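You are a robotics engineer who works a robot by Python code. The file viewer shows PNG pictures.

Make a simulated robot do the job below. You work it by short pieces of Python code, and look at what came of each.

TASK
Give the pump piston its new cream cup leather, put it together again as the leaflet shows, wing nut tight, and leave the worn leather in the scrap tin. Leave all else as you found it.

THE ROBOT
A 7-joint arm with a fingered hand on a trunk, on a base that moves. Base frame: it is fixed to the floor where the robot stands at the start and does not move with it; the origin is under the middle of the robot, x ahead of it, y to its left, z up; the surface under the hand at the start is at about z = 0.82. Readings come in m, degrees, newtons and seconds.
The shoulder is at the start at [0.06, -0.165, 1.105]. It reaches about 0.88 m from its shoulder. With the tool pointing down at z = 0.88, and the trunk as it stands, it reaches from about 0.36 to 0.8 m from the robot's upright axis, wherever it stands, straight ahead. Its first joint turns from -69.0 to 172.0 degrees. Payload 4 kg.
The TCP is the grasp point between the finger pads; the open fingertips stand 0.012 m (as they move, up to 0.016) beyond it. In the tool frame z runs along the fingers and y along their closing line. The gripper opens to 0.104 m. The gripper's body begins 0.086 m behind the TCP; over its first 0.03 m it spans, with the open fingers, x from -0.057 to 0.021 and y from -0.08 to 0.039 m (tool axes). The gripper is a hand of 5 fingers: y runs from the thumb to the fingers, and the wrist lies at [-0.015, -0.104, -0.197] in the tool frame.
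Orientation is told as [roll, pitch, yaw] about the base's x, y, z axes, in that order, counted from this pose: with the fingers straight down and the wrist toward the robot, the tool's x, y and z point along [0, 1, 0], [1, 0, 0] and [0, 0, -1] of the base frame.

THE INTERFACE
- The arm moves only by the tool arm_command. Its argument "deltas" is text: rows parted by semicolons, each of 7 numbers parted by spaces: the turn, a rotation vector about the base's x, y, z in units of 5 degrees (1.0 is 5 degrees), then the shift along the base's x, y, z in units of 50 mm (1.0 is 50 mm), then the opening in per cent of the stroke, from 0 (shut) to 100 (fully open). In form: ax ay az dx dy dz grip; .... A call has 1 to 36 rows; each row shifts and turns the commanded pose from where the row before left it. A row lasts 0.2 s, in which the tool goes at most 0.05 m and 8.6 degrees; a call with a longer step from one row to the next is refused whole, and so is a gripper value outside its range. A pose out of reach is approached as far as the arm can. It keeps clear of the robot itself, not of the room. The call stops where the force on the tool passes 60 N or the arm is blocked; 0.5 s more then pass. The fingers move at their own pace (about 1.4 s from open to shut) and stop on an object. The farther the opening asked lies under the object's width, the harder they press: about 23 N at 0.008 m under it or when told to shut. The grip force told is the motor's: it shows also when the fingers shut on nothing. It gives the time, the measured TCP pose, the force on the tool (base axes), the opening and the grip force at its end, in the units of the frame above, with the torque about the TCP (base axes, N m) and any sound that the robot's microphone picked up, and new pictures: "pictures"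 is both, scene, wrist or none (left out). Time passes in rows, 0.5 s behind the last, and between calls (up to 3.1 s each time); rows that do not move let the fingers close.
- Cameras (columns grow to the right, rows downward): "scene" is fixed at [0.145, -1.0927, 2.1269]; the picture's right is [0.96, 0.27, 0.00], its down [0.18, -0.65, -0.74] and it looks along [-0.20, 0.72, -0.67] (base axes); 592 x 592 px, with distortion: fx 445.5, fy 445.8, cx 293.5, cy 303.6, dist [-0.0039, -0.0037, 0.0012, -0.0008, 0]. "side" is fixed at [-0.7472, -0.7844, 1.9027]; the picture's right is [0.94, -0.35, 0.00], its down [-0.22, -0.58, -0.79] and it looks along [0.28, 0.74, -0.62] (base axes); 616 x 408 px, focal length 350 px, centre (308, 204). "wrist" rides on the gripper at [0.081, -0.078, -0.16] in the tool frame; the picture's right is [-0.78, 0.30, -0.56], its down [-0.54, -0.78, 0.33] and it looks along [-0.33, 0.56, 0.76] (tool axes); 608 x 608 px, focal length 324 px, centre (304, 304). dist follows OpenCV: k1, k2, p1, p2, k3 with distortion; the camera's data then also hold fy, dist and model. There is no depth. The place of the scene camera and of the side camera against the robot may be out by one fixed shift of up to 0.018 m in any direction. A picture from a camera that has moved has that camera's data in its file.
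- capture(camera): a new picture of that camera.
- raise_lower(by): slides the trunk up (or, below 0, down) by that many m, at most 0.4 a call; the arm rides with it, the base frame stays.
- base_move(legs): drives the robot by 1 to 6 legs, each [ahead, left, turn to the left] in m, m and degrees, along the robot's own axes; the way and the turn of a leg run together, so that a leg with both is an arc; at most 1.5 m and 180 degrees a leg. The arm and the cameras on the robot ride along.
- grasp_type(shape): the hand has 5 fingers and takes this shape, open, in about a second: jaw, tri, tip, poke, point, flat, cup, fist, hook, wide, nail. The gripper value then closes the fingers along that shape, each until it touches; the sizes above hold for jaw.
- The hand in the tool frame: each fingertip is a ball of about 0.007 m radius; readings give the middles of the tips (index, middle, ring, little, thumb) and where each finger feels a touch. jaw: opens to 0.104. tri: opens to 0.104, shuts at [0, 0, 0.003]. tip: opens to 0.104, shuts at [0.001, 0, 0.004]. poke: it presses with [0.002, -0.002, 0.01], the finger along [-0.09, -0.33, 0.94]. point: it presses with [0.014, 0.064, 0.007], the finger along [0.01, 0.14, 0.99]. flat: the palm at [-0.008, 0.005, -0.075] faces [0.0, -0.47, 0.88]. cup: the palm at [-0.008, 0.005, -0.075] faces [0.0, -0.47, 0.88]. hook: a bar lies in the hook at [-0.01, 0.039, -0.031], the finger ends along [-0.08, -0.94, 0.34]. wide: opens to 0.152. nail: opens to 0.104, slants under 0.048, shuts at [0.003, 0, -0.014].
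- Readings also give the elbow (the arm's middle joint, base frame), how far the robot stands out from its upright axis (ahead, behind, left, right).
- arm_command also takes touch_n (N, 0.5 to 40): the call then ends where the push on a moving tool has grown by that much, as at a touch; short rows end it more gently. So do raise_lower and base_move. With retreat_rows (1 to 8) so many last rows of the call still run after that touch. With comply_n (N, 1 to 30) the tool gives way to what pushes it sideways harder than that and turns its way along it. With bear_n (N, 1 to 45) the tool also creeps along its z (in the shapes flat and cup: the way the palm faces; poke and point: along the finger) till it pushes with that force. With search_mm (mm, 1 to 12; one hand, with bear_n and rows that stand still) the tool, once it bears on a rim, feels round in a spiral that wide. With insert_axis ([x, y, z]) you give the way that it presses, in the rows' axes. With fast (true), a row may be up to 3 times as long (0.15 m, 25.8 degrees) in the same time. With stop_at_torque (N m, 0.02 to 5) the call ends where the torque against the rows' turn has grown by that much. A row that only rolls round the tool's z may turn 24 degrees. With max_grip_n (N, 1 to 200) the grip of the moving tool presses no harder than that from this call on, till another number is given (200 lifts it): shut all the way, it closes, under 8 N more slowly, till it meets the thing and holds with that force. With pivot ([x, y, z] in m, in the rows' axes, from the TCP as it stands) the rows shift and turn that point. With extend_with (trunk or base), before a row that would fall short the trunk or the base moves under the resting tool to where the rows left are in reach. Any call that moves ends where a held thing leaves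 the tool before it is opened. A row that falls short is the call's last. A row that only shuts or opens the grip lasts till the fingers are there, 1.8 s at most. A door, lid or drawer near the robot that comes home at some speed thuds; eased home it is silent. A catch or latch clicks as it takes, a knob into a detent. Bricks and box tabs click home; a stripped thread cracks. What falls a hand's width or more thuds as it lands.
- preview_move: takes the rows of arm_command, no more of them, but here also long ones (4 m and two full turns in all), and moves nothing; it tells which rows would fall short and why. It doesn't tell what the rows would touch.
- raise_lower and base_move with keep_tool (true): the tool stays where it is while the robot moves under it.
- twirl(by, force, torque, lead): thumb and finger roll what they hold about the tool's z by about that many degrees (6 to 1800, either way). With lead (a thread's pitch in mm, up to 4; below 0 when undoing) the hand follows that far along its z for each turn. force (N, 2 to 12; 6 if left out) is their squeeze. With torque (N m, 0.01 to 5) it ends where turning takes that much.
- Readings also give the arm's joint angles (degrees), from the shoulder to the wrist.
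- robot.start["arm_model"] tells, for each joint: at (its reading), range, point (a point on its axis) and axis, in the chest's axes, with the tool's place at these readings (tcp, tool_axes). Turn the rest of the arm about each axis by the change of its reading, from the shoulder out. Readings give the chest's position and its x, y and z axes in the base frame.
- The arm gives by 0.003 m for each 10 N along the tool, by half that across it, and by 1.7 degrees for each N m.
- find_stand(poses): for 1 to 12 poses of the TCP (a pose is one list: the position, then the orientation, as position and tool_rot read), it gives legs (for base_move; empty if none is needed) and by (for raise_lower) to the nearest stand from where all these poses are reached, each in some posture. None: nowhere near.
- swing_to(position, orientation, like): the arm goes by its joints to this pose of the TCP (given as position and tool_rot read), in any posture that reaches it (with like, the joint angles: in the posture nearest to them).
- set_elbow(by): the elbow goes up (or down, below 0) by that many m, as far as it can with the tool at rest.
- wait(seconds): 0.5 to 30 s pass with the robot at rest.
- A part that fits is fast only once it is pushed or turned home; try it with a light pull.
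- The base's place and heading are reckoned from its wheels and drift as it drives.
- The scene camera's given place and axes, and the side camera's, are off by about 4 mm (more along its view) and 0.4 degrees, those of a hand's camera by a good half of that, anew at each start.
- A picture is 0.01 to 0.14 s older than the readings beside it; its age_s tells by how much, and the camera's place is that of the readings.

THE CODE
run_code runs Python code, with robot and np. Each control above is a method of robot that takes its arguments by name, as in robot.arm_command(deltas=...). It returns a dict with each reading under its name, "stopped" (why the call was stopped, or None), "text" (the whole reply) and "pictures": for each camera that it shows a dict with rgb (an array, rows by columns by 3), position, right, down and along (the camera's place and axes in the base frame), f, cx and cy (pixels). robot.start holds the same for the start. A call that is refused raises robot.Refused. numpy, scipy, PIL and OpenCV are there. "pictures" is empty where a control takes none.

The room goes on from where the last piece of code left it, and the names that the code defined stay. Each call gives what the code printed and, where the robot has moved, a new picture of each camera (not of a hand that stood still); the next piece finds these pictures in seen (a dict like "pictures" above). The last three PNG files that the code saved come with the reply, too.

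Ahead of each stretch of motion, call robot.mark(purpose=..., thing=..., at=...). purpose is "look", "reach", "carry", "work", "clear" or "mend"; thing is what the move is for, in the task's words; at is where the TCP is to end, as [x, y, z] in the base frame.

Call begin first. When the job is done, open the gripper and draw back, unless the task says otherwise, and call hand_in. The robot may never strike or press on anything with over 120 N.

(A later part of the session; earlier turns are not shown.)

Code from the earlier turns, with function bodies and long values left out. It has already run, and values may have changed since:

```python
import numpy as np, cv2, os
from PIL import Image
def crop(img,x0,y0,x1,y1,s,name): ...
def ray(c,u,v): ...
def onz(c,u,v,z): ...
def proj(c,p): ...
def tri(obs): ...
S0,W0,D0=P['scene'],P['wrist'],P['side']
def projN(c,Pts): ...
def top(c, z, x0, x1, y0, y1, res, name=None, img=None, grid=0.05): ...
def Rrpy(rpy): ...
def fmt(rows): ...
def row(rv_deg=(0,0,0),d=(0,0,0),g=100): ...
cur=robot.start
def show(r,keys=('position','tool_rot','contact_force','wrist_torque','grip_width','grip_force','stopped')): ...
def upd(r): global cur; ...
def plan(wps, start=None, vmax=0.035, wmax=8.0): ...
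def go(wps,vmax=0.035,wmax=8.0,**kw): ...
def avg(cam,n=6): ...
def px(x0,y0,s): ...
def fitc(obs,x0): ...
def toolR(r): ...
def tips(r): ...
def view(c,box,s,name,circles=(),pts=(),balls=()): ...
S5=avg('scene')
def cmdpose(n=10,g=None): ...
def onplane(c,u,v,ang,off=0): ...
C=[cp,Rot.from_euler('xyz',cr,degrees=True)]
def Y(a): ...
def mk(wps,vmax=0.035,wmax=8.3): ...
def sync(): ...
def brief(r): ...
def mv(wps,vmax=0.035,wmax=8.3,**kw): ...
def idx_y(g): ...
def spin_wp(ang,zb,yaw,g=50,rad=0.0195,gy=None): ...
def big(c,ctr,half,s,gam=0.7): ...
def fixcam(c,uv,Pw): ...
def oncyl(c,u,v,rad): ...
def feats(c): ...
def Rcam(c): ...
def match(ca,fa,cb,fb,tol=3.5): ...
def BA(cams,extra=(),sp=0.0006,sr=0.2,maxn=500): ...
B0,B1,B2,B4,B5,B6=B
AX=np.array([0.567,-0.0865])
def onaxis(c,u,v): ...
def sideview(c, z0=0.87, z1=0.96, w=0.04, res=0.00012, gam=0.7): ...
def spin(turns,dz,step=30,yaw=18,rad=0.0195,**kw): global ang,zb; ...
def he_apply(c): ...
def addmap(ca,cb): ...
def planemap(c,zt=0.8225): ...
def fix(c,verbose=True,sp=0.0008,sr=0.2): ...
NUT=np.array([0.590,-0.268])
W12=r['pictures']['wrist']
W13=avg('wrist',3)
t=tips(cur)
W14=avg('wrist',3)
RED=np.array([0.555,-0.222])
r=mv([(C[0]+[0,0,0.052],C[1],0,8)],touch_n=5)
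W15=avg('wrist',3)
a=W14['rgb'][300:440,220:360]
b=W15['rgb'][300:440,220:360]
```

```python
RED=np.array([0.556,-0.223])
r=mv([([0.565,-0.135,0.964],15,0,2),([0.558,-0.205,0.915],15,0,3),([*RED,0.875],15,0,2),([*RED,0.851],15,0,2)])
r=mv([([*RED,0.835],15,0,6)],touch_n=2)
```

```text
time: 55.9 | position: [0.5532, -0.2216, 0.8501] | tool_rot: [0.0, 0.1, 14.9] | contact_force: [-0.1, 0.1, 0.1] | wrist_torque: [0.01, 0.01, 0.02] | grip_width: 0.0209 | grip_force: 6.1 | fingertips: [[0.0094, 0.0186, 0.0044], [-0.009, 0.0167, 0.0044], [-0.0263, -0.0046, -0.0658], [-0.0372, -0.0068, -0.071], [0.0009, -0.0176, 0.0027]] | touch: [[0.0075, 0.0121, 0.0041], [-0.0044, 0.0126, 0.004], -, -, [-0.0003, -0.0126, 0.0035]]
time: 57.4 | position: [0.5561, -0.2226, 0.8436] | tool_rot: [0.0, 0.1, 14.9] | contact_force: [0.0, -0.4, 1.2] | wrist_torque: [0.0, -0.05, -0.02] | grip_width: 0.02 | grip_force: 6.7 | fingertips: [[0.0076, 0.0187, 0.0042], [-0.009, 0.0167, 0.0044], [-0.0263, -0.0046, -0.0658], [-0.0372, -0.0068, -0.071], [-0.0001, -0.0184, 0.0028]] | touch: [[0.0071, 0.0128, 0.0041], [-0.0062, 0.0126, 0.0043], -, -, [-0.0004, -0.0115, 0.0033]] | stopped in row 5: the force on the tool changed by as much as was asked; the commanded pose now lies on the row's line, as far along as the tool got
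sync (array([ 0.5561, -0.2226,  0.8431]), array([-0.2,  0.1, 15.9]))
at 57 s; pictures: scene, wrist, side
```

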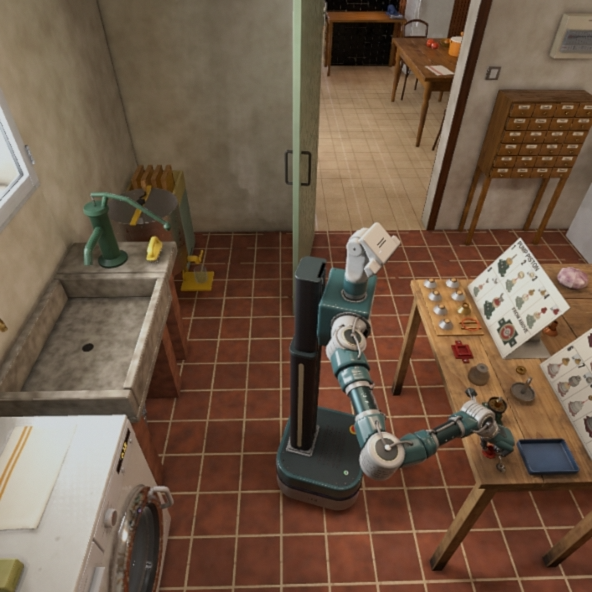

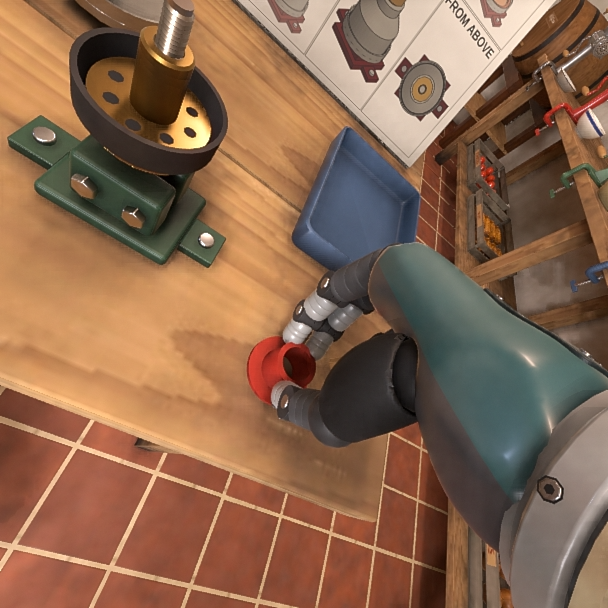

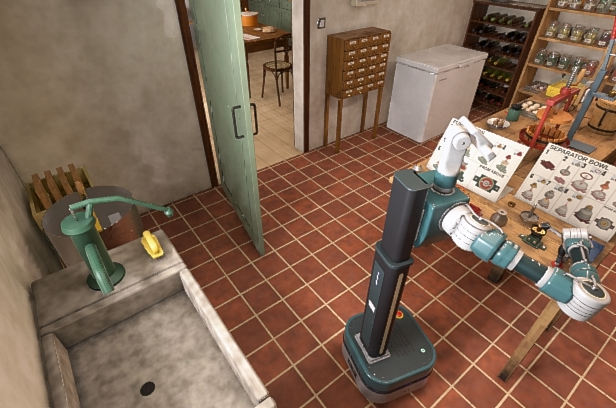

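```python
W16=avg('wrist',4); REDG=np.array([0.556,-0.2226,0.8436])
C[1]=Y(15)
robot.mark(purpose='clear',thing='red valve',at=[*RED,0.88])
r=mv([(C[0]+[0,0,0.0003],15,38),(C[0]+[0,0,0.012],15,38),([*RED,0.880],15,38)])
robot.mark(purpose='reach',thing='brass valve plate',at=[*AX,0.9125])
r=mv([([0.559,-0.18,0.925],15,36,2),([0.565,-0.12,0.955],15,36,2),([*AX,0.950],15,34,2),([*AX,0.925],15,33,2),([*AX,0.9125],15,32,2)])
W17=avg('wrist',3); t=tips(cur)
view(he_apply(W17),(230,300,360,430),8,'a.png',circles=[(*AX,0.917,0.0095),(*AX,0.892,0.0245),(*AX,0.934,0.004)],balls=[(t[0],0.007),(t[1],0.007),(t[4],0.007)])
B16=fix(W16)
view(B16,(40,0,260,270),4.5,'b.png',circles=[(*AX,0.917,0.0095),(*AX,0.892,0.0095),(*AX,0.9,0.029),(*AX,0.885,0.028)])
```

```text
time: 59.5 | position: [0.5555, -0.2226, 0.8811] | tool_rot: [-0.1, 0.1, 14.9] | contact_force: [-0.7, 0.4, 0.2] | wrist_torque: [-0.01, 0.01, -0.02] | grip_width: 0.0398 | grip_force: 0.0 | fingertips: [[0.0083, 0.0273, 0.004], [-0.0086, 0.0265, 0.0042], [-0.025, -0.0062, -0.0558], [-0.0366, -0.0076, -0.0619], [-0.0007, -0.0281, 0.0028]]
time: 61.9 | position: [0.5676, -0.0884, 0.9127] | tool_rot: [0.0, 0.1, 14.9] | contact_force: [-0.1, 0.5, 0.3] | wrist_torque: [-0.04, -0.02, -0.01] | grip_width: 0.0327 | grip_force: 0.1 | fingertips: [[0.0092, 0.0235, 0.0035], [-0.0089, 0.0239, 0.0049], [-0.0253, -0.0071, -0.0552], [-0.0351, -0.0079, -0.0622], [-0.0005, -0.0237, 0.0028]]
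fix: n 604 inl 137 dpos [0.7 0.8 0.2] drot [0.14 0.11 0.01]
at 62 s; pictures: scene, wrist, side, a.png, b.png
```

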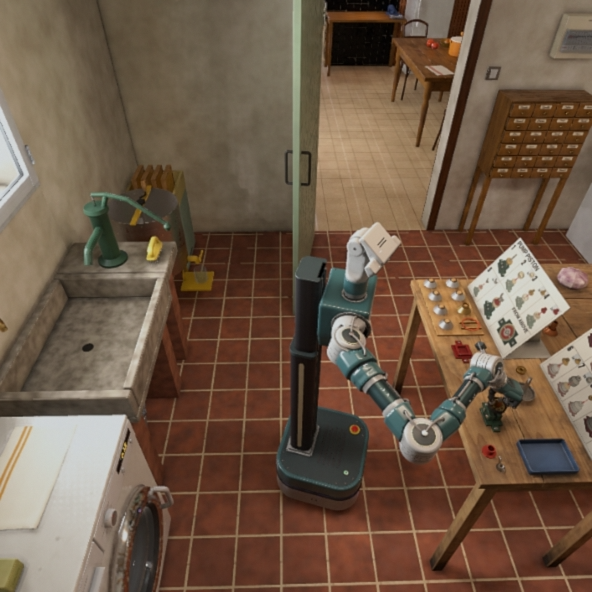

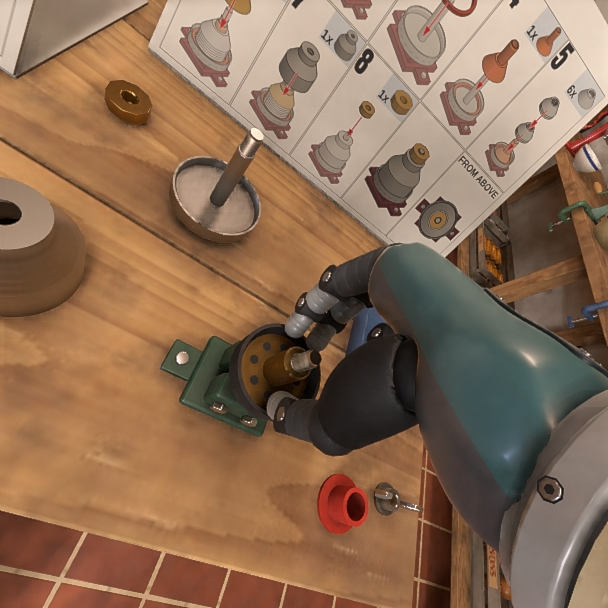

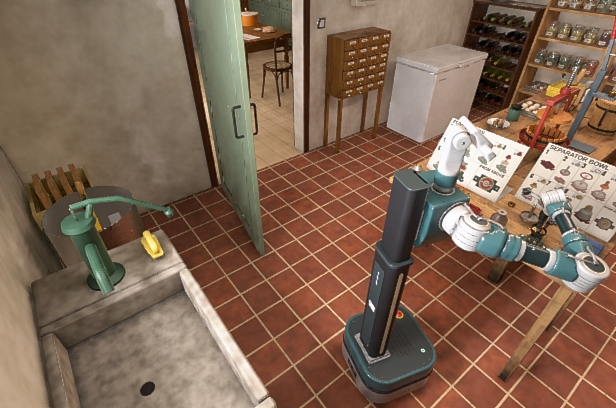

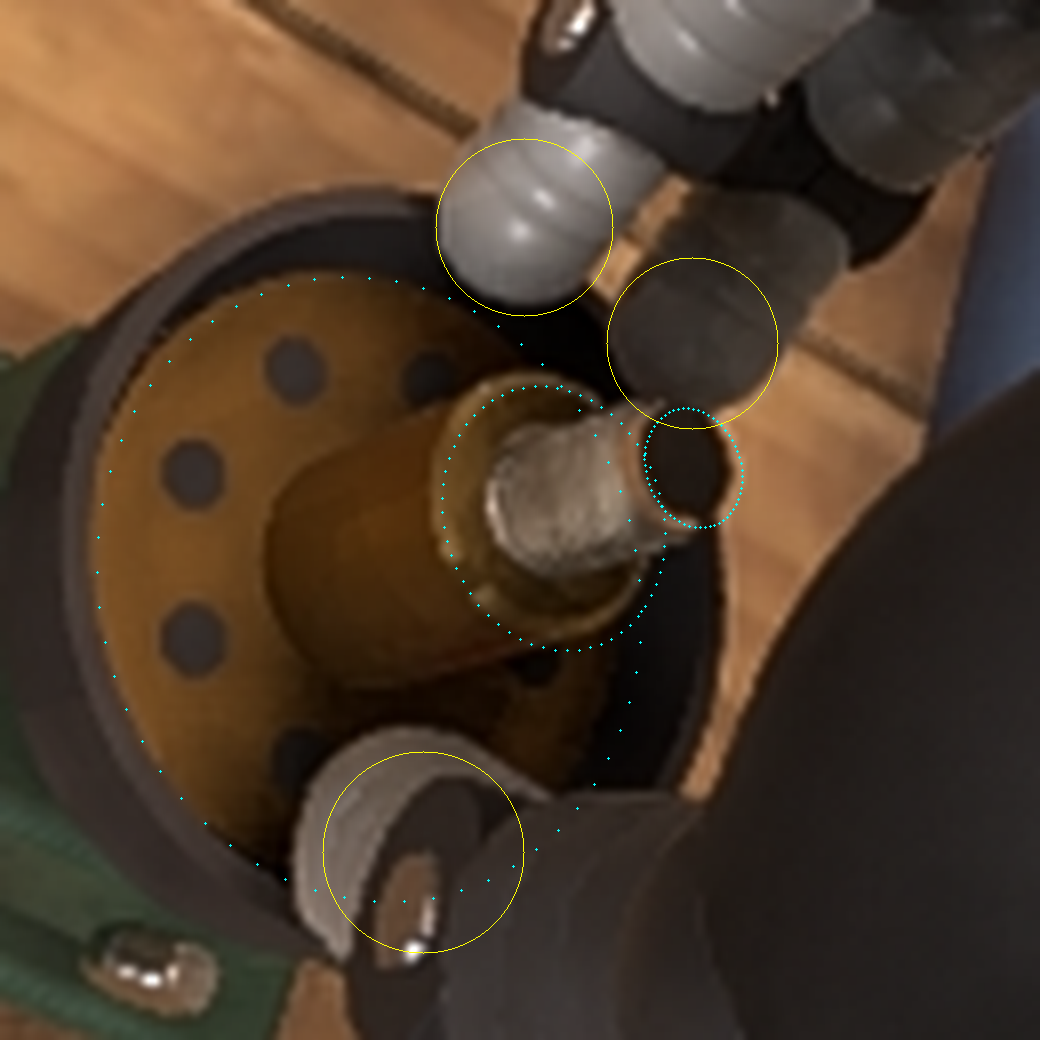

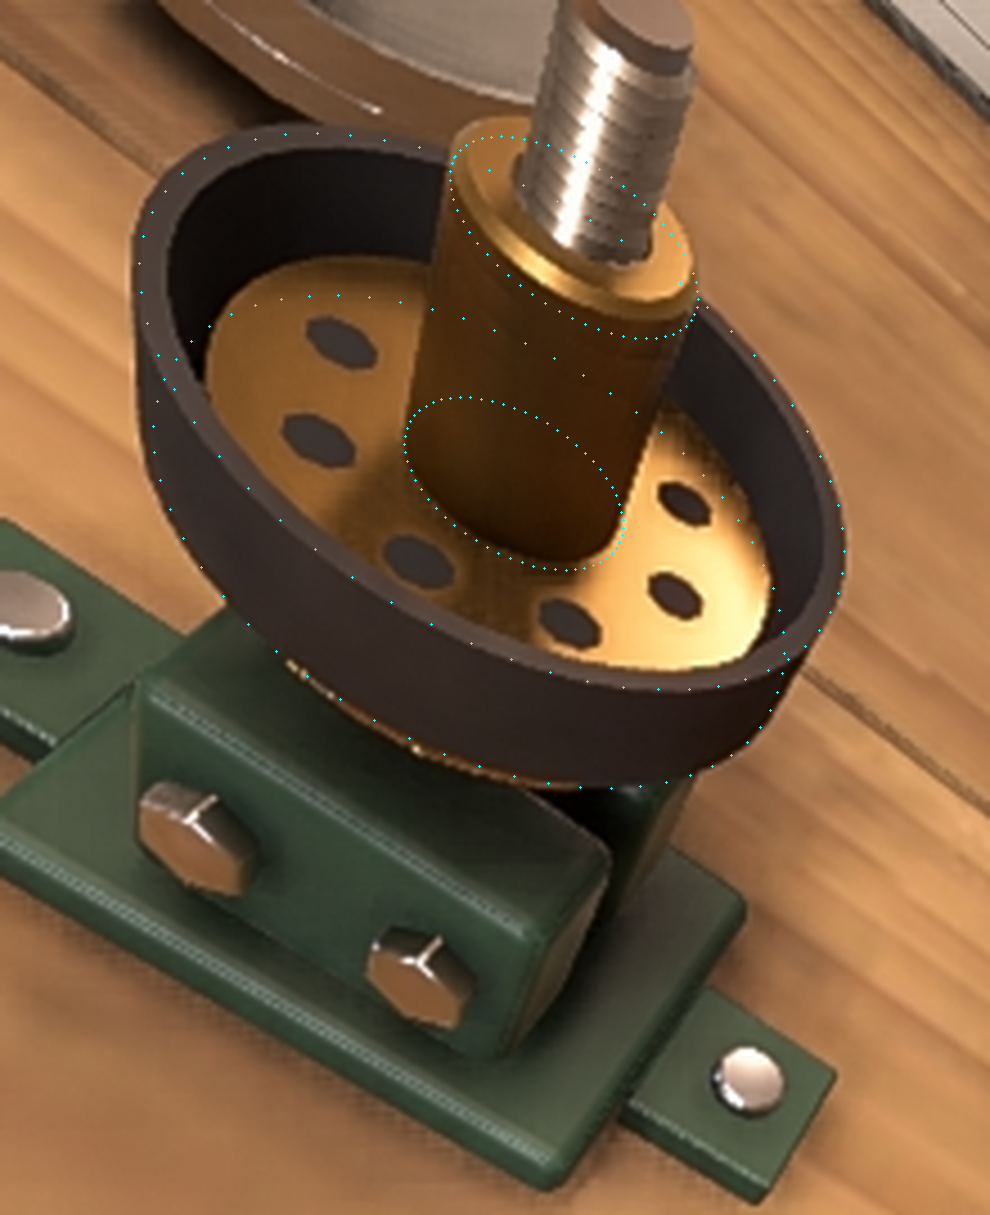

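```python
r=mv([(C[0]+[-0.0003,0.0012,0],C[1],22),(C[0]+[-0.0003,0.0012,0],C[1],0)],max_grip_n=10)
W18=avg('wrist',3); R18=r
BR=np.array([0.532,-0.169])
robot.mark(purpose='carry',thing='brass valve plate',at=[*BR,0.845])
r=mv([(C[0]+[0,0,0.056],C[1],0,8)],touch_n=5)
W19=avg('wrist',3)
a=W18['rgb'][300:440,220:360]; b=W19['rgb'][300:440,220:360]
Image.fromarray(np.hstack([a,b])).resize((1680,840),Image.LANCZOS).save('a.png')
```

```text
time: 63.4 | position: [0.5669, -0.0864, 0.9132] | tool_rot: [0.0, 0.1, 14.9] | contact_force: [-2.0, 0.0, -0.4] | wrist_torque: [-0.01, -0.02, 0.0] | grip_width: 0.0104 | grip_force: 7.1 | fingertips: [[0.0084, 0.0126, 0.0039], [-0.0093, 0.0124, 0.0039], [-0.0251, -0.0065, -0.0576], [-0.0355, -0.0088, -0.0641], [0.0014, -0.0144, 0.0031]] | touch: [[0.0063, 0.0089, 0.0043], [-0.0049, 0.0087, 0.0041], -, -, [0.0008, -0.0088, 0.0029]]
time: 66.0 | position: [0.5679, -0.0851, 0.968] | tool_rot: [0.0, 0.1, 14.9] | contact_force: [-0.2, 0.8, -1.1] | wrist_torque: [0.03, -0.01, -0.02] | grip_width: 0.0101 | grip_force: 9.5 | fingertips: [[0.0092, 0.0115, 0.0035], [-0.0093, 0.0124, 0.0039], [-0.0253, -0.0047, -0.0666], [-0.0366, -0.0042, -0.071], [0.0013, -0.0129, 0.0035]] | touch: [[0.0062, 0.0083, 0.0047], [-0.0059, 0.0076, 0.0048], -, -, [-0.0002, -0.0083, 0.003]]
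at 66 s; pictures: scene, wrist, side, a.png
```

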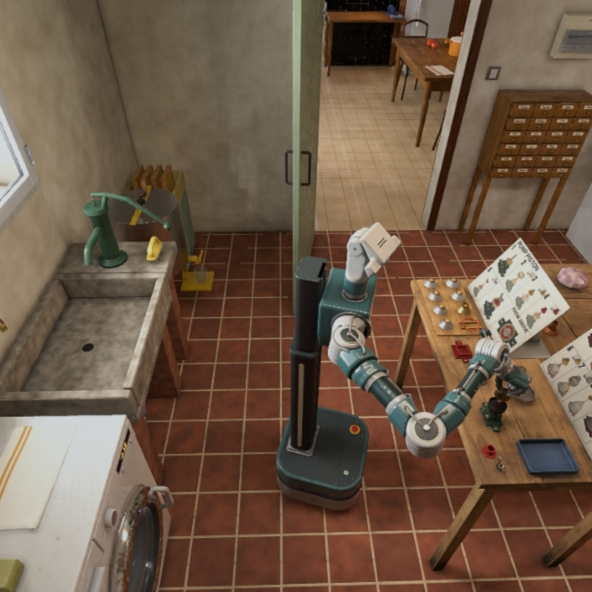

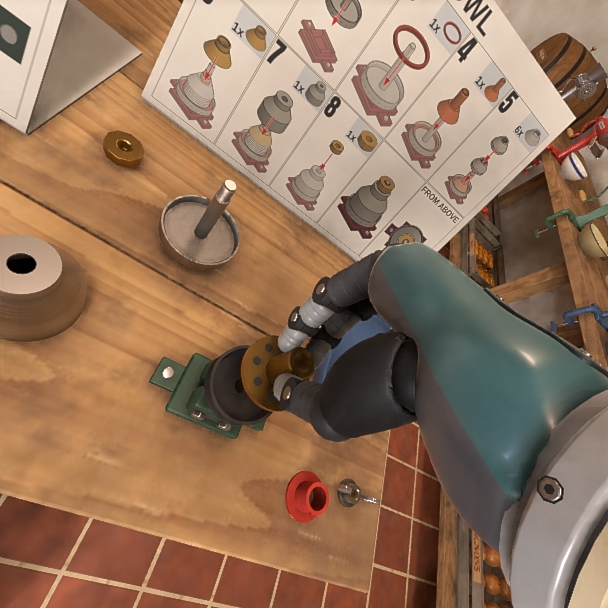

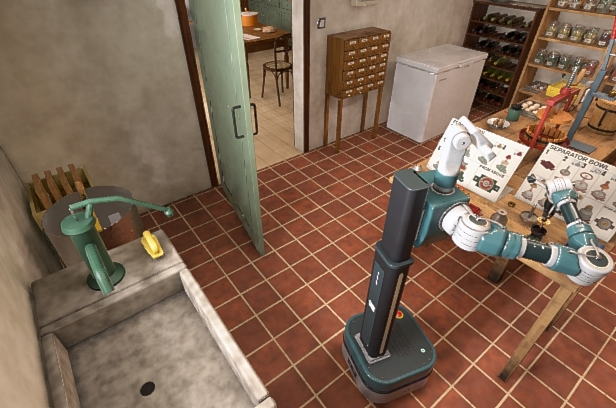

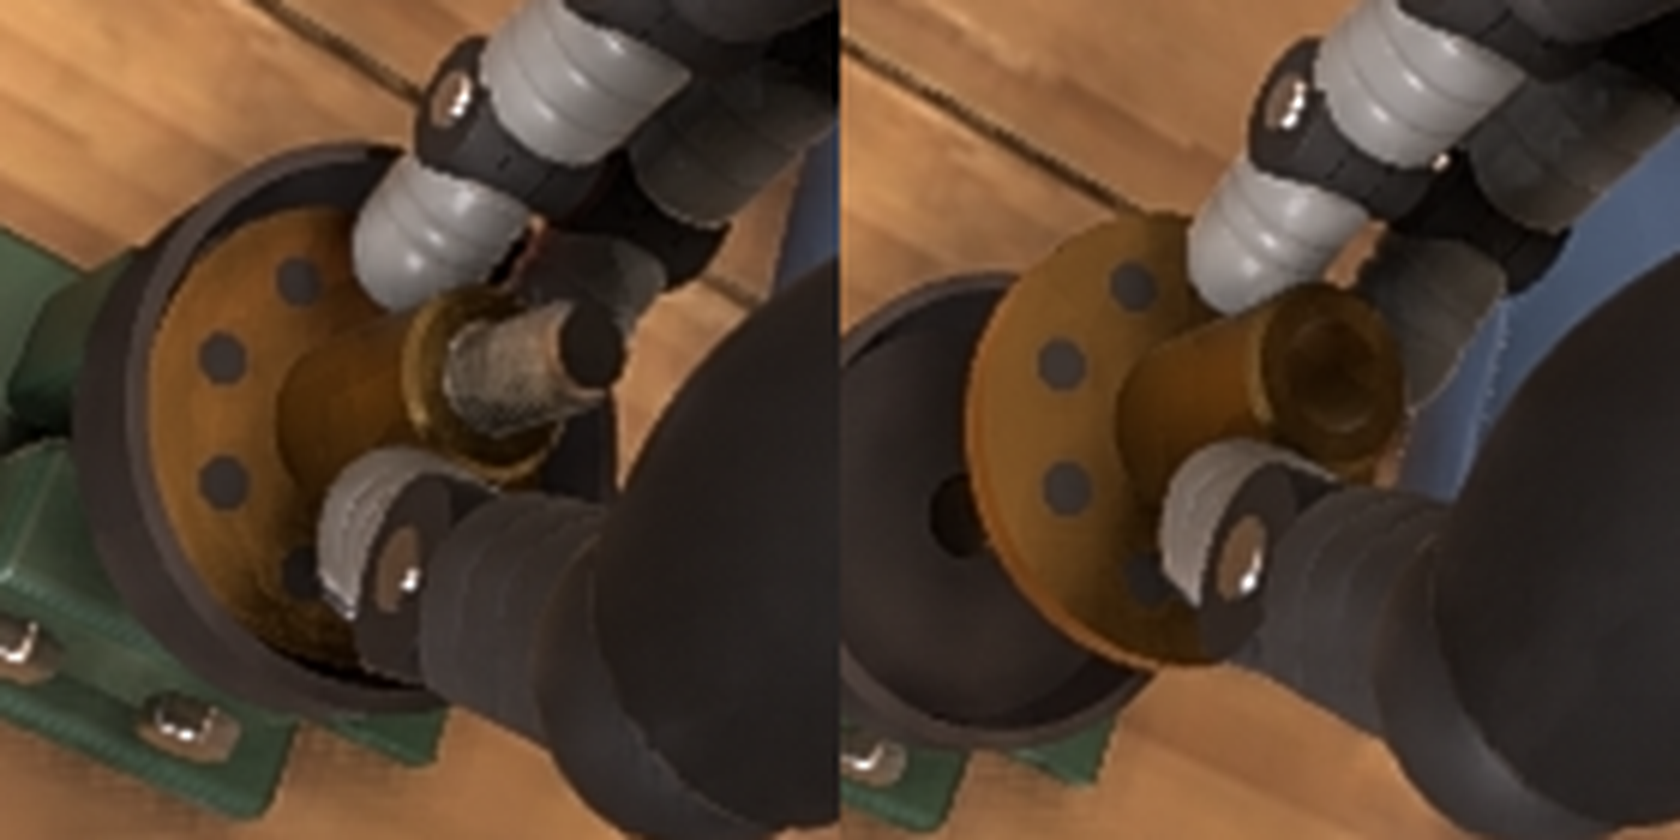

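```python
r=mv([([0.553,-0.120,0.970],15,0,2),([0.536,-0.162,0.945],15,0,2),([*BR,0.90],15,0,2),([*BR,0.868],15,0,1),([*BR,0.853],15,0,2)])
r=mv([([*BR,0.838],15,0,6)],touch_n=2)
```

```text
time: 68.3 | position: [0.5313, -0.1695, 0.8535] | tool_rot: [0.0, 0.2, 14.9] | contact_force: [-0.7, 0.2, -1.0] | wrist_torque: [-0.04, 0.03, 0.01] | grip_width: 0.0101 | grip_force: 10.2 | fingertips: [[0.0092, 0.0115, 0.0035], [-0.0093, 0.0124, 0.0039], [-0.0253, -0.0047, -0.0666], [-0.0366, -0.0042, -0.071], [0.0013, -0.0129, 0.0035]] | touch: [[0.0062, 0.0085, 0.0035], [-0.0057, 0.0085, 0.004], -, -, [-0.0004, -0.0073, 0.0029]]
time: 69.6 | position: [0.5295, -0.1693, 0.8468] | tool_rot: [0.0, 0.1, 14.9] | contact_force: [-0.6, -0.3, -0.4] | wrist_torque: [0.01, -0.01, 0.02] | grip_width: 0.0102 | grip_force: 9.7 | fingertips: [[0.0092, 0.0115, 0.0035], [-0.0091, 0.0116, 0.0034], [-0.0253, -0.0047, -0.0666], [-0.0366, -0.0042, -0.071], [0.0011, -0.0138, 0.0032]] | touch: [[0.0058, 0.009, 0.004], [-0.0053, 0.0082, 0.005], -, -, [0.0, -0.0091, 0.0028]] | stopped in row 4: the force on the tool changed by as much as was asked; the commanded pose now lies on the row's line, as far along as the tool got
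sync (array([ 0.5317, -0.1689,  0.8479]), array([ 0. ,  0.5, 13.4]))
at 70 s; pictures: scene, wrist, side
```

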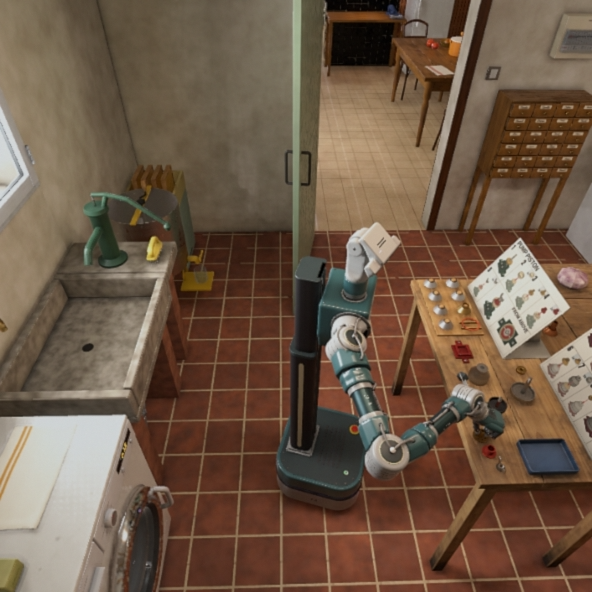

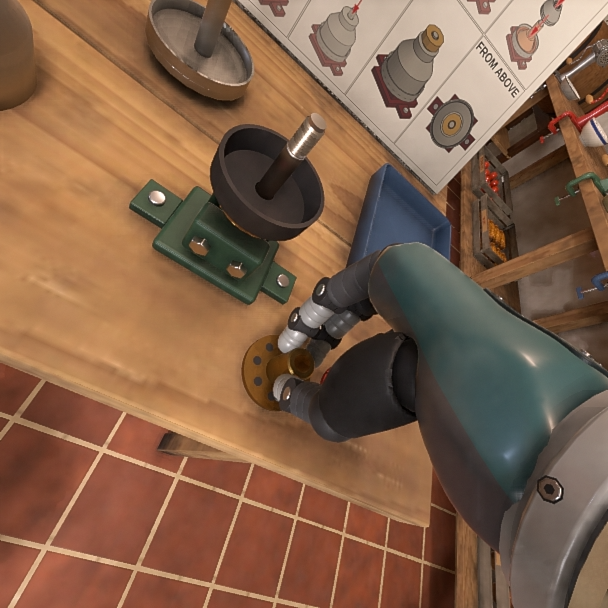

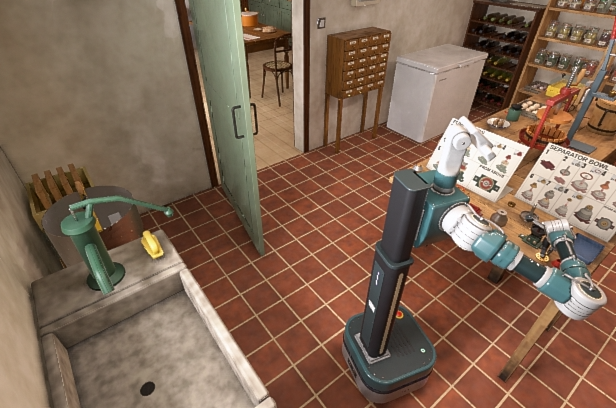

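```python
W20=avg('wrist',4); BRG=np.array([0.531,-0.1692,0.847])
C[1]=Y(15)
robot.mark(purpose='clear',thing='brass valve plate',at=[*BR,0.89])
r=mv([(C[0]+[0,0,-0.0005],15,32),(C[0]+[0,0,0.012],15,32),([*BR,0.890],15,40)])
robot.mark(purpose='reach',thing='worn leather',at=[*AX,0.8965])
r=mv([([0.540,-0.155,0.935],15,60,2),([0.558,-0.112,0.955],15,72,2),([*AX,0.945],15,72,2),([*AX,0.912],15,72,2),([*AX,0.8965],15,70,2)])
W21=avg('wrist',3); t=tips(cur)
view(he_apply(W21),(220,280,370,450),6,'a.png',circles=[(*AX,0.9,0.0295),(*AX,0.885,0.028),(*AX,0.934,0.004)],balls=[(t[0],0.007),(t[1],0.007),(t[4],0.007)])
B20=fix(W20)
view(B20,(190,90,350,260),6,'b.png',circles=[(*AX,0.888,0.005),(*AX,0.934,0.004),(*AX,0.9,0.0295),(*AX,0.885,0.028)])
```

```text
time: 71.7 | position: [0.5306, -0.1703, 0.8908] | tool_rot: [0.0, 0.1, 14.9] | contact_force: [0.0, -0.3, 0.0] | wrist_torque: [0.03, 0.02, -0.02] | grip_width: 0.0412 | grip_force: 0.1 | fingertips: [[0.0093, 0.0281, 0.0038], [-0.009, 0.0279, 0.0045], [-0.0249, -0.007, -0.056], [-0.0362, -0.0093, -0.062], [0.0001, -0.0292, 0.0026]]
time: 74.0 | position: [0.5666, -0.0878, 0.8959] | tool_rot: [0.0, 0.2, 14.9] | contact_force: [0.4, -0.5, 1.3] | wrist_torque: [0.03, 0.03, 0.01] | grip_width: 0.0736 | grip_force: 0.1 | fingertips: [[0.0087, 0.0436, 0.0039], [-0.0085, 0.0431, 0.0042], [-0.0249, -0.007, -0.056], [-0.0362, -0.0078, -0.0618], [0.0004, -0.0442, 0.0028]]
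fix: n 864 inl 205 dpos [-0.4 -0.6  0.1] drot [-0.03  0.04 -0.04]
at 74 s; pictures: scene, wrist, side, a.png, b.png
```

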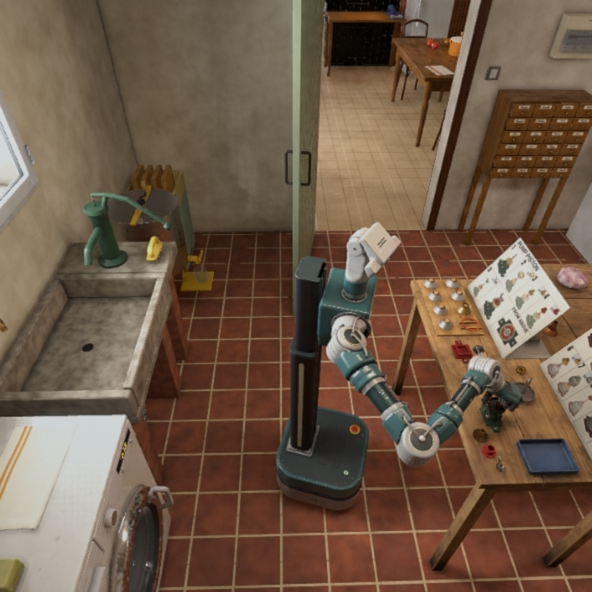

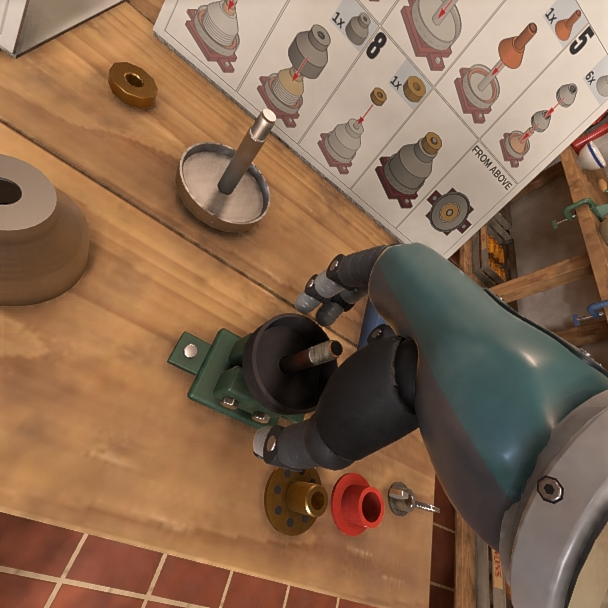

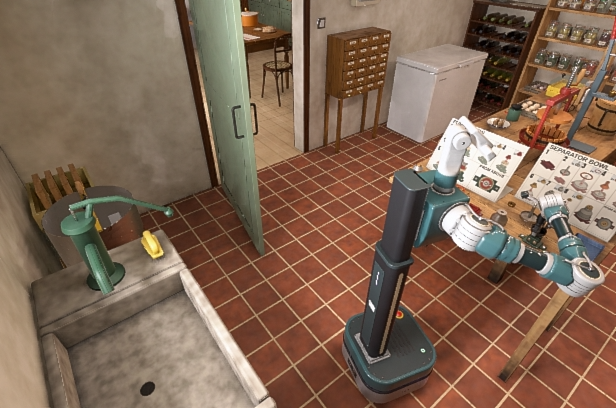

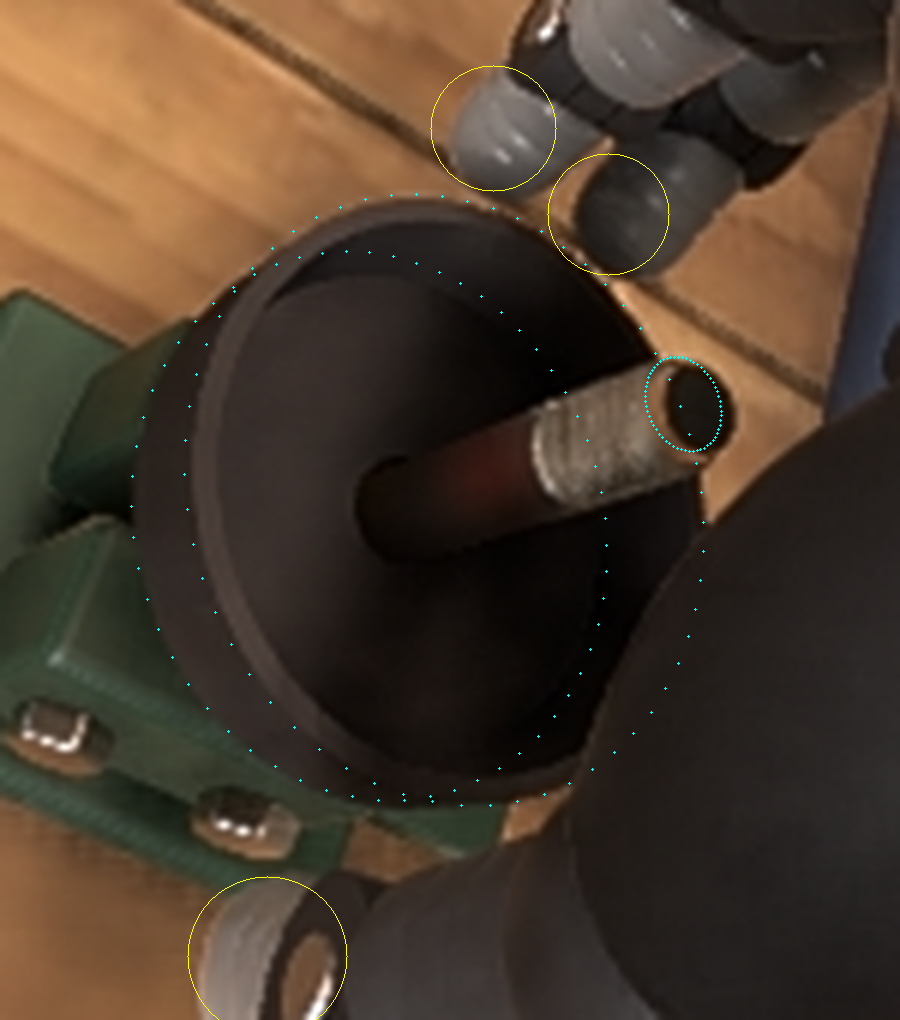

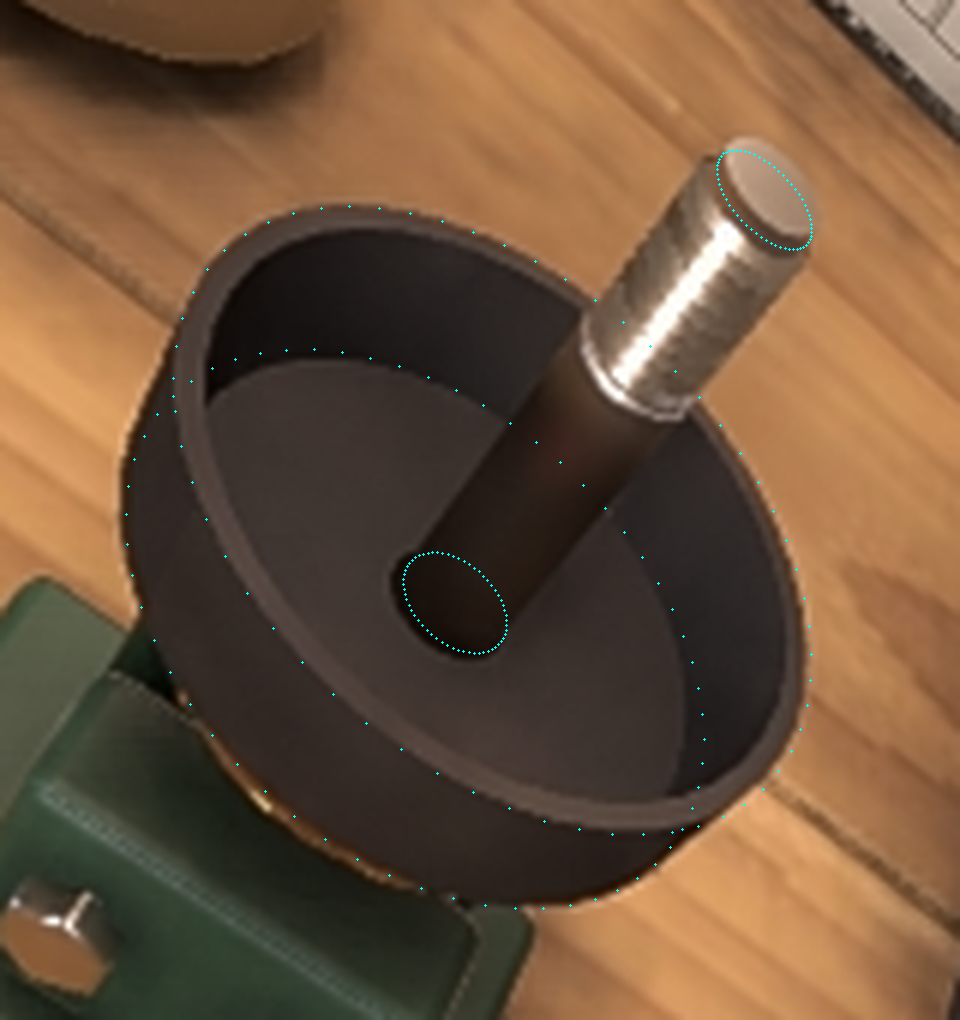

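```python
r=mv([(C[0]+[0,0.0007,0],C[1],60),(C[0]+[0,0.0007,0],C[1],0)],max_grip_n=8)
W22=avg('wrist',3); R22=r
TIN=np.array([0.728,-0.198])
robot.mark(purpose='carry',thing='worn leather',at=[*TIN,0.838])
r=mv([(C[0]+[0,0,0.060],C[1],0,8)],touch_n=5)
W23=avg('wrist',3)
a=W22['rgb'][290:450,210:370]; b=W23['rgb'][290:450,210:370]
Image.fromarray(np.hstack([a,b])).resize((1680,840),Image.LANCZOS).save('a.png')
for uv in [(346,127),(420,193),(292,238)]: print([onz(B16,*uv,z).round(4) for z in (0.84,0.85)])
print(tri([(B16,346,128),(B0,268,222),(B20,387,165)]), tri([(B16,420,193),(B0,325,243),(B20,451,220)]))
```

```text
time: 76.1 | position: [0.5678, -0.0863, 0.8973] | tool_rot: [0.0, 0.1, 14.9] | contact_force: [1.6, 1.5, 0.3] | wrist_torque: [-0.01, 0.0, 0.05] | grip_width: 0.0506 | grip_force: 8.2 | fingertips: [[0.0092, 0.031, 0.0042], [-0.0089, 0.0319, 0.0038], [-0.0249, -0.0071, -0.0601], [-0.037, -0.0068, -0.066], [-0.0002, -0.0352, 0.0025]] | touch: [[0.0073, 0.0273, 0.0038], [-0.0081, 0.0272, 0.0042], -, -, [-0.0015, -0.0294, 0.002]]
time: 78.9 | position: [0.5666, -0.0846, 0.9569] | tool_rot: [0.0, 0.1, 14.9] | contact_force: [1.1, -1.1, -0.2] | wrist_torque: [-0.01, 0.01, 0.01] | grip_width: 0.0491 | grip_force: 8.1 | fingertips: [[0.0093, 0.031, 0.0039], [-0.008, 0.0309, 0.0041], [-0.0255, -0.0046, -0.0659], [-0.037, -0.0067, -0.0701], [-0.0002, -0.0352, 0.0025]] | touch: [[0.0068, 0.0259, 0.0045], [-0.0065, 0.0258, 0.0038], -, -, [-0.0005, -0.0299, 0.0032]]
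[array([ 0.7887, -0.1229,  0.84  ]), array([ 0.7688, -0.1255,  0.85  ])]
[array([ 0.8263, -0.2262,  0.84  ]), array([ 0.8041, -0.2225,  0.85  ])]
[array([ 0.6283, -0.1659,  0.84  ]), array([ 0.6182, -0.1659,  0.85  ])]
(array([ 0.7770021 , -0.12584986,  0.84583921]), [array([0.9, 0.2]), array([-0.5,  0. ]), array([-0.1, -0.1])]) (array([ 0.82097066, -0.2261824 ,  0.84343069]), [array([1.2, 0.1]), array([-0.8, -0.3]), array([-0.1,  0.6])])
at 79 s; pictures: scene, wrist, side, a.png
```

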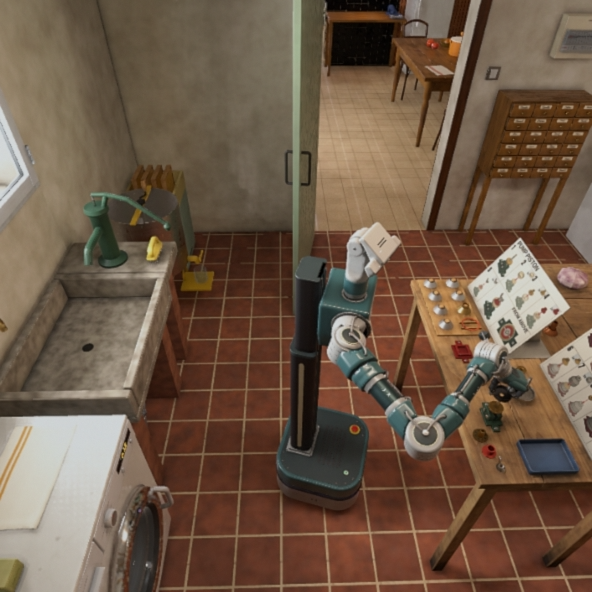

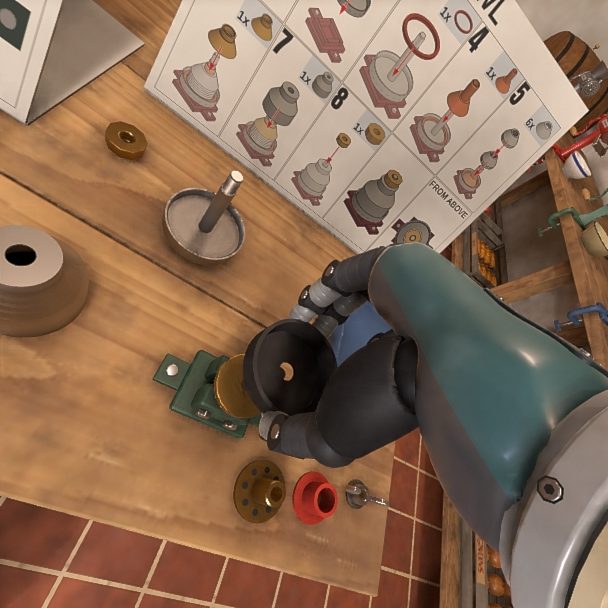

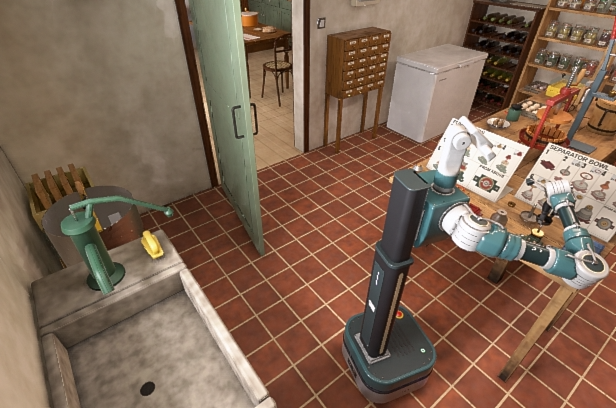

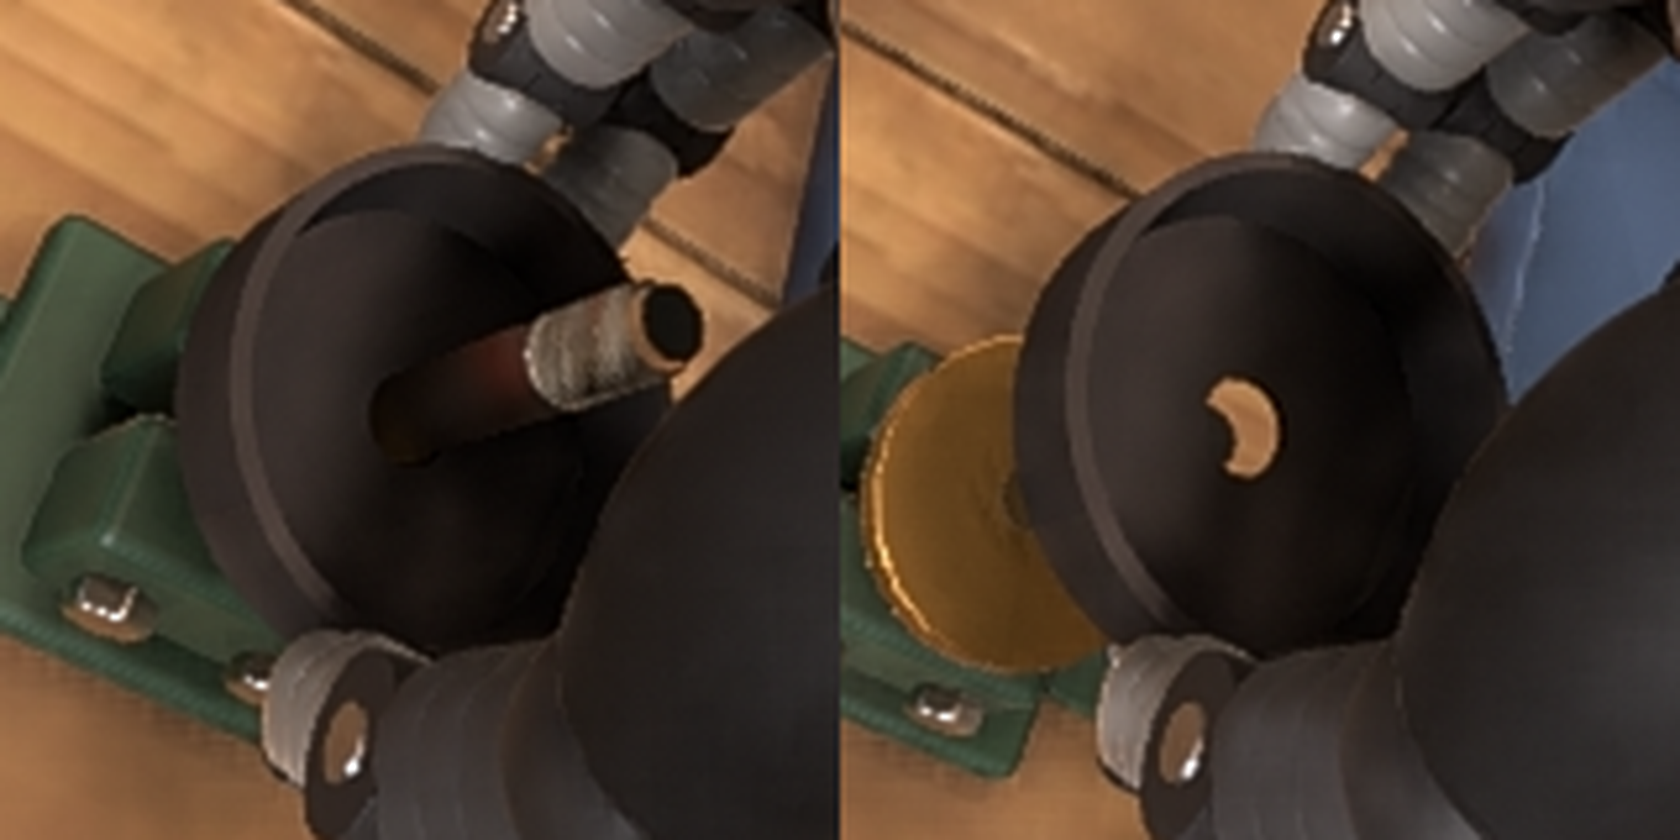

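```python
TIN=np.array([0.722,-0.198])
r=mv([([0.60,-0.108,0.960],15,0,2),([0.68,-0.168,0.935],15,0,3),([*TIN,0.885],15,0,2),([*TIN,0.858],15,0,1),([*TIN,0.843],15,0,2)])
r=mv([([*TIN,0.828],15,0,6)],touch_n=2)
```

```text
time: 81.6 | position: [0.7187, -0.198, 0.8427] | tool_rot: [0.0, 0.1, 14.9] | contact_force: [-1.1, 0.4, 0.0] | wrist_torque: [0.0, -0.01, 0.01] | grip_width: 0.0491 | grip_force: 7.9 | fingertips: [[0.0093, 0.031, 0.0039], [-0.008, 0.0309, 0.0041], [-0.0255, -0.0046, -0.0659], [-0.037, -0.0067, -0.0701], [-0.0002, -0.0352, 0.0025]] | touch: [[0.0074, 0.0259, 0.0038], [-0.0087, 0.026, 0.0038], -, -, [-0.0014, -0.0304, 0.0028]]
time: 83.0 | position: [0.7207, -0.1971, 0.8381] | tool_rot: [0.0, 0.1, 14.9] | contact_force: [0.4, 0.7, 1.8] | wrist_torque: [0.01, -0.01, 0.0] | grip_width: 0.0494 | grip_force: 7.7 | fingertips: [[0.0088, 0.0304, 0.0043], [-0.008, 0.0309, 0.0041], [-0.0255, -0.0046, -0.0659], [-0.037, -0.0067, -0.0701], [-0.0002, -0.0352, 0.0025]] | touch: [[0.007, 0.0263, 0.0046], [-0.0079, 0.026, 0.0037], -, -, [-0.0013, -0.0294, 0.0036]] | stopped in row 4: the force on the tool changed by as much as was asked; the commanded pose now lies on the row's line, as far along as the tool got
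sync (array([ 0.7224, -0.1978,  0.8377]), array([-0.1,  0.1, 15.2]))
at 83 s; pictures: scene, wrist, side
```

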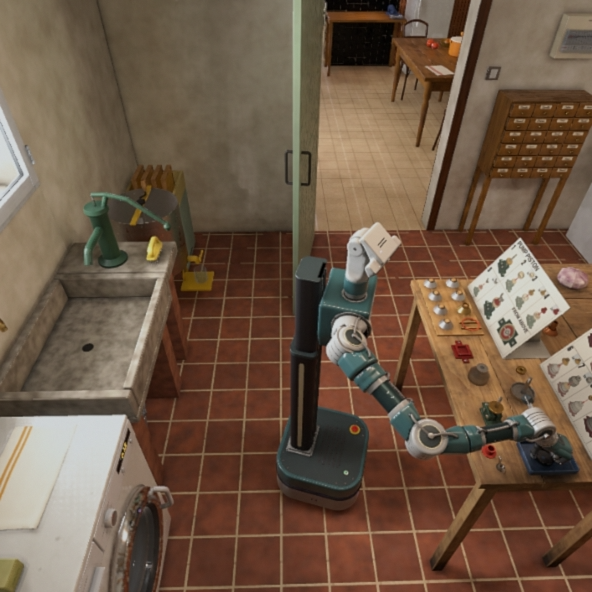

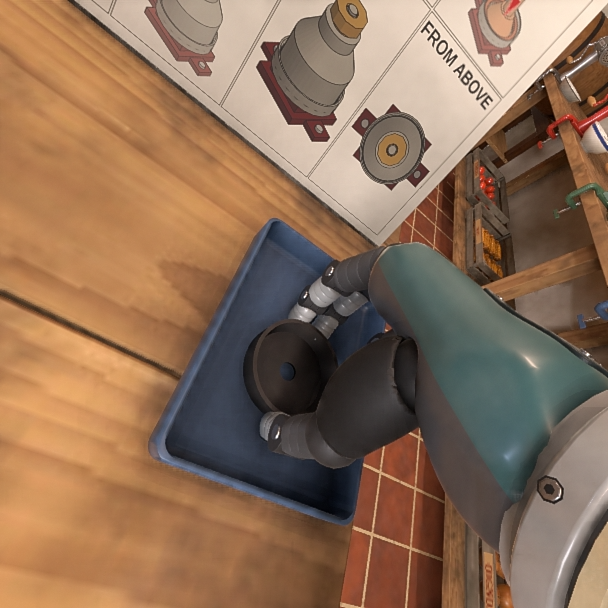

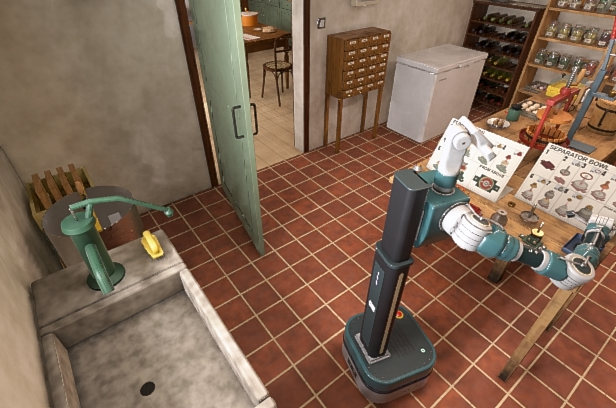

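```python
fs=px(400,220,4.5); fd=px(420,100,5); fd7=px(440,60,7)
print('TL',tri([(S0,*fs(541,80)),(D0,*fd(163,92)),(B5,*px(260,0,4)(1295,238))]))
print('TR',tri([(S0,*fs(765,395)),(D0,*fd(547,238))]))
print('BR',tri([(S0,*fs(462,622)),(D0,*fd(378,508)),(B1,61,135)]))
print('BL',tri([(S0,*fs(304,300)),(D0,*fd(33,330)),(B5,*px(260,0,4)(570,462))]))
print('sep TR',tri([(B1,576,158),(B0,426,37),(he_apply(W23),589,114)]))
print('sep BL',tri([(B1,167,111),(B0,32,76),(D0,*fd7(522,955))]))
print('sep BR',tri([(B0,316,219),(B16,409,165)]))
print('sep TL ray z=1.07..',[onz(D0,*fd7(765,577),z).round(3) for z in (1.05,1.08,1.11)])
print('distrib',tri([(S5,*px(470,230,8)(685,735)),(B5,*px(260,0,4)(970,1065))]))
print('crystal',tri([(S5,*px(470,230,8)(820,385)),(B5,*px(260,0,4)(1100,975))]))
```

```text
TL (array([0.63607865, 0.64316698, 1.08828981]), [array([-0.2,  3.3]), array([-0.7, -2. ]), array([ 1.2, -1.2])])
TR (array([0.75648849, 0.23444494, 1.09226194]), [array([-0.7,  2.6]), array([-0.3, -1.9])])
BR (array([0.6124139 , 0.18530178, 0.84181731]), [array([0.5, 2.3]), array([-0.1, -1.7]), array([-5.8,  1.3])])
BL (array([0.49191758, 0.59475244, 0.8326951 ]), [array([0.5, 2.8]), array([-1. , -0.9]), array([ 2.3, -2.6])])
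sep TR (array([ 0.99564618, -0.15610287,  1.08607177]), [array([ 0.8, -2.5]), array([-0.1,  3.3]), array([ 0.1, -0.8])])
sep BL (array([0.76587897, 0.20694187, 0.81223662]), [array([1.1, 2. ]), array([2.6, 1.6]), array([-0.8, -0.7])])
sep BR (array([ 0.86764049, -0.19842741,  0.8320047 ]), [array([-0.5, -0.1]), array([0.7, 0.3])])
sep TL ray z=1.07.. [array([0.959, 0.278, 1.05 ]), array([0.899, 0.24 , 1.08 ]), array([0.839, 0.203, 1.11 ])]
distrib (array([0.83039645, 0.4392795 , 0.86058615]), [array([1. , 0.6]), array([-0.7, -2.2])])
crystal (array([0.97502303, 0.79756519, 0.83528796]), [array([3.5, 1.9]), array([-2. , -5.6])])
at 83 s; pictures: none, as the robot has not moved
```

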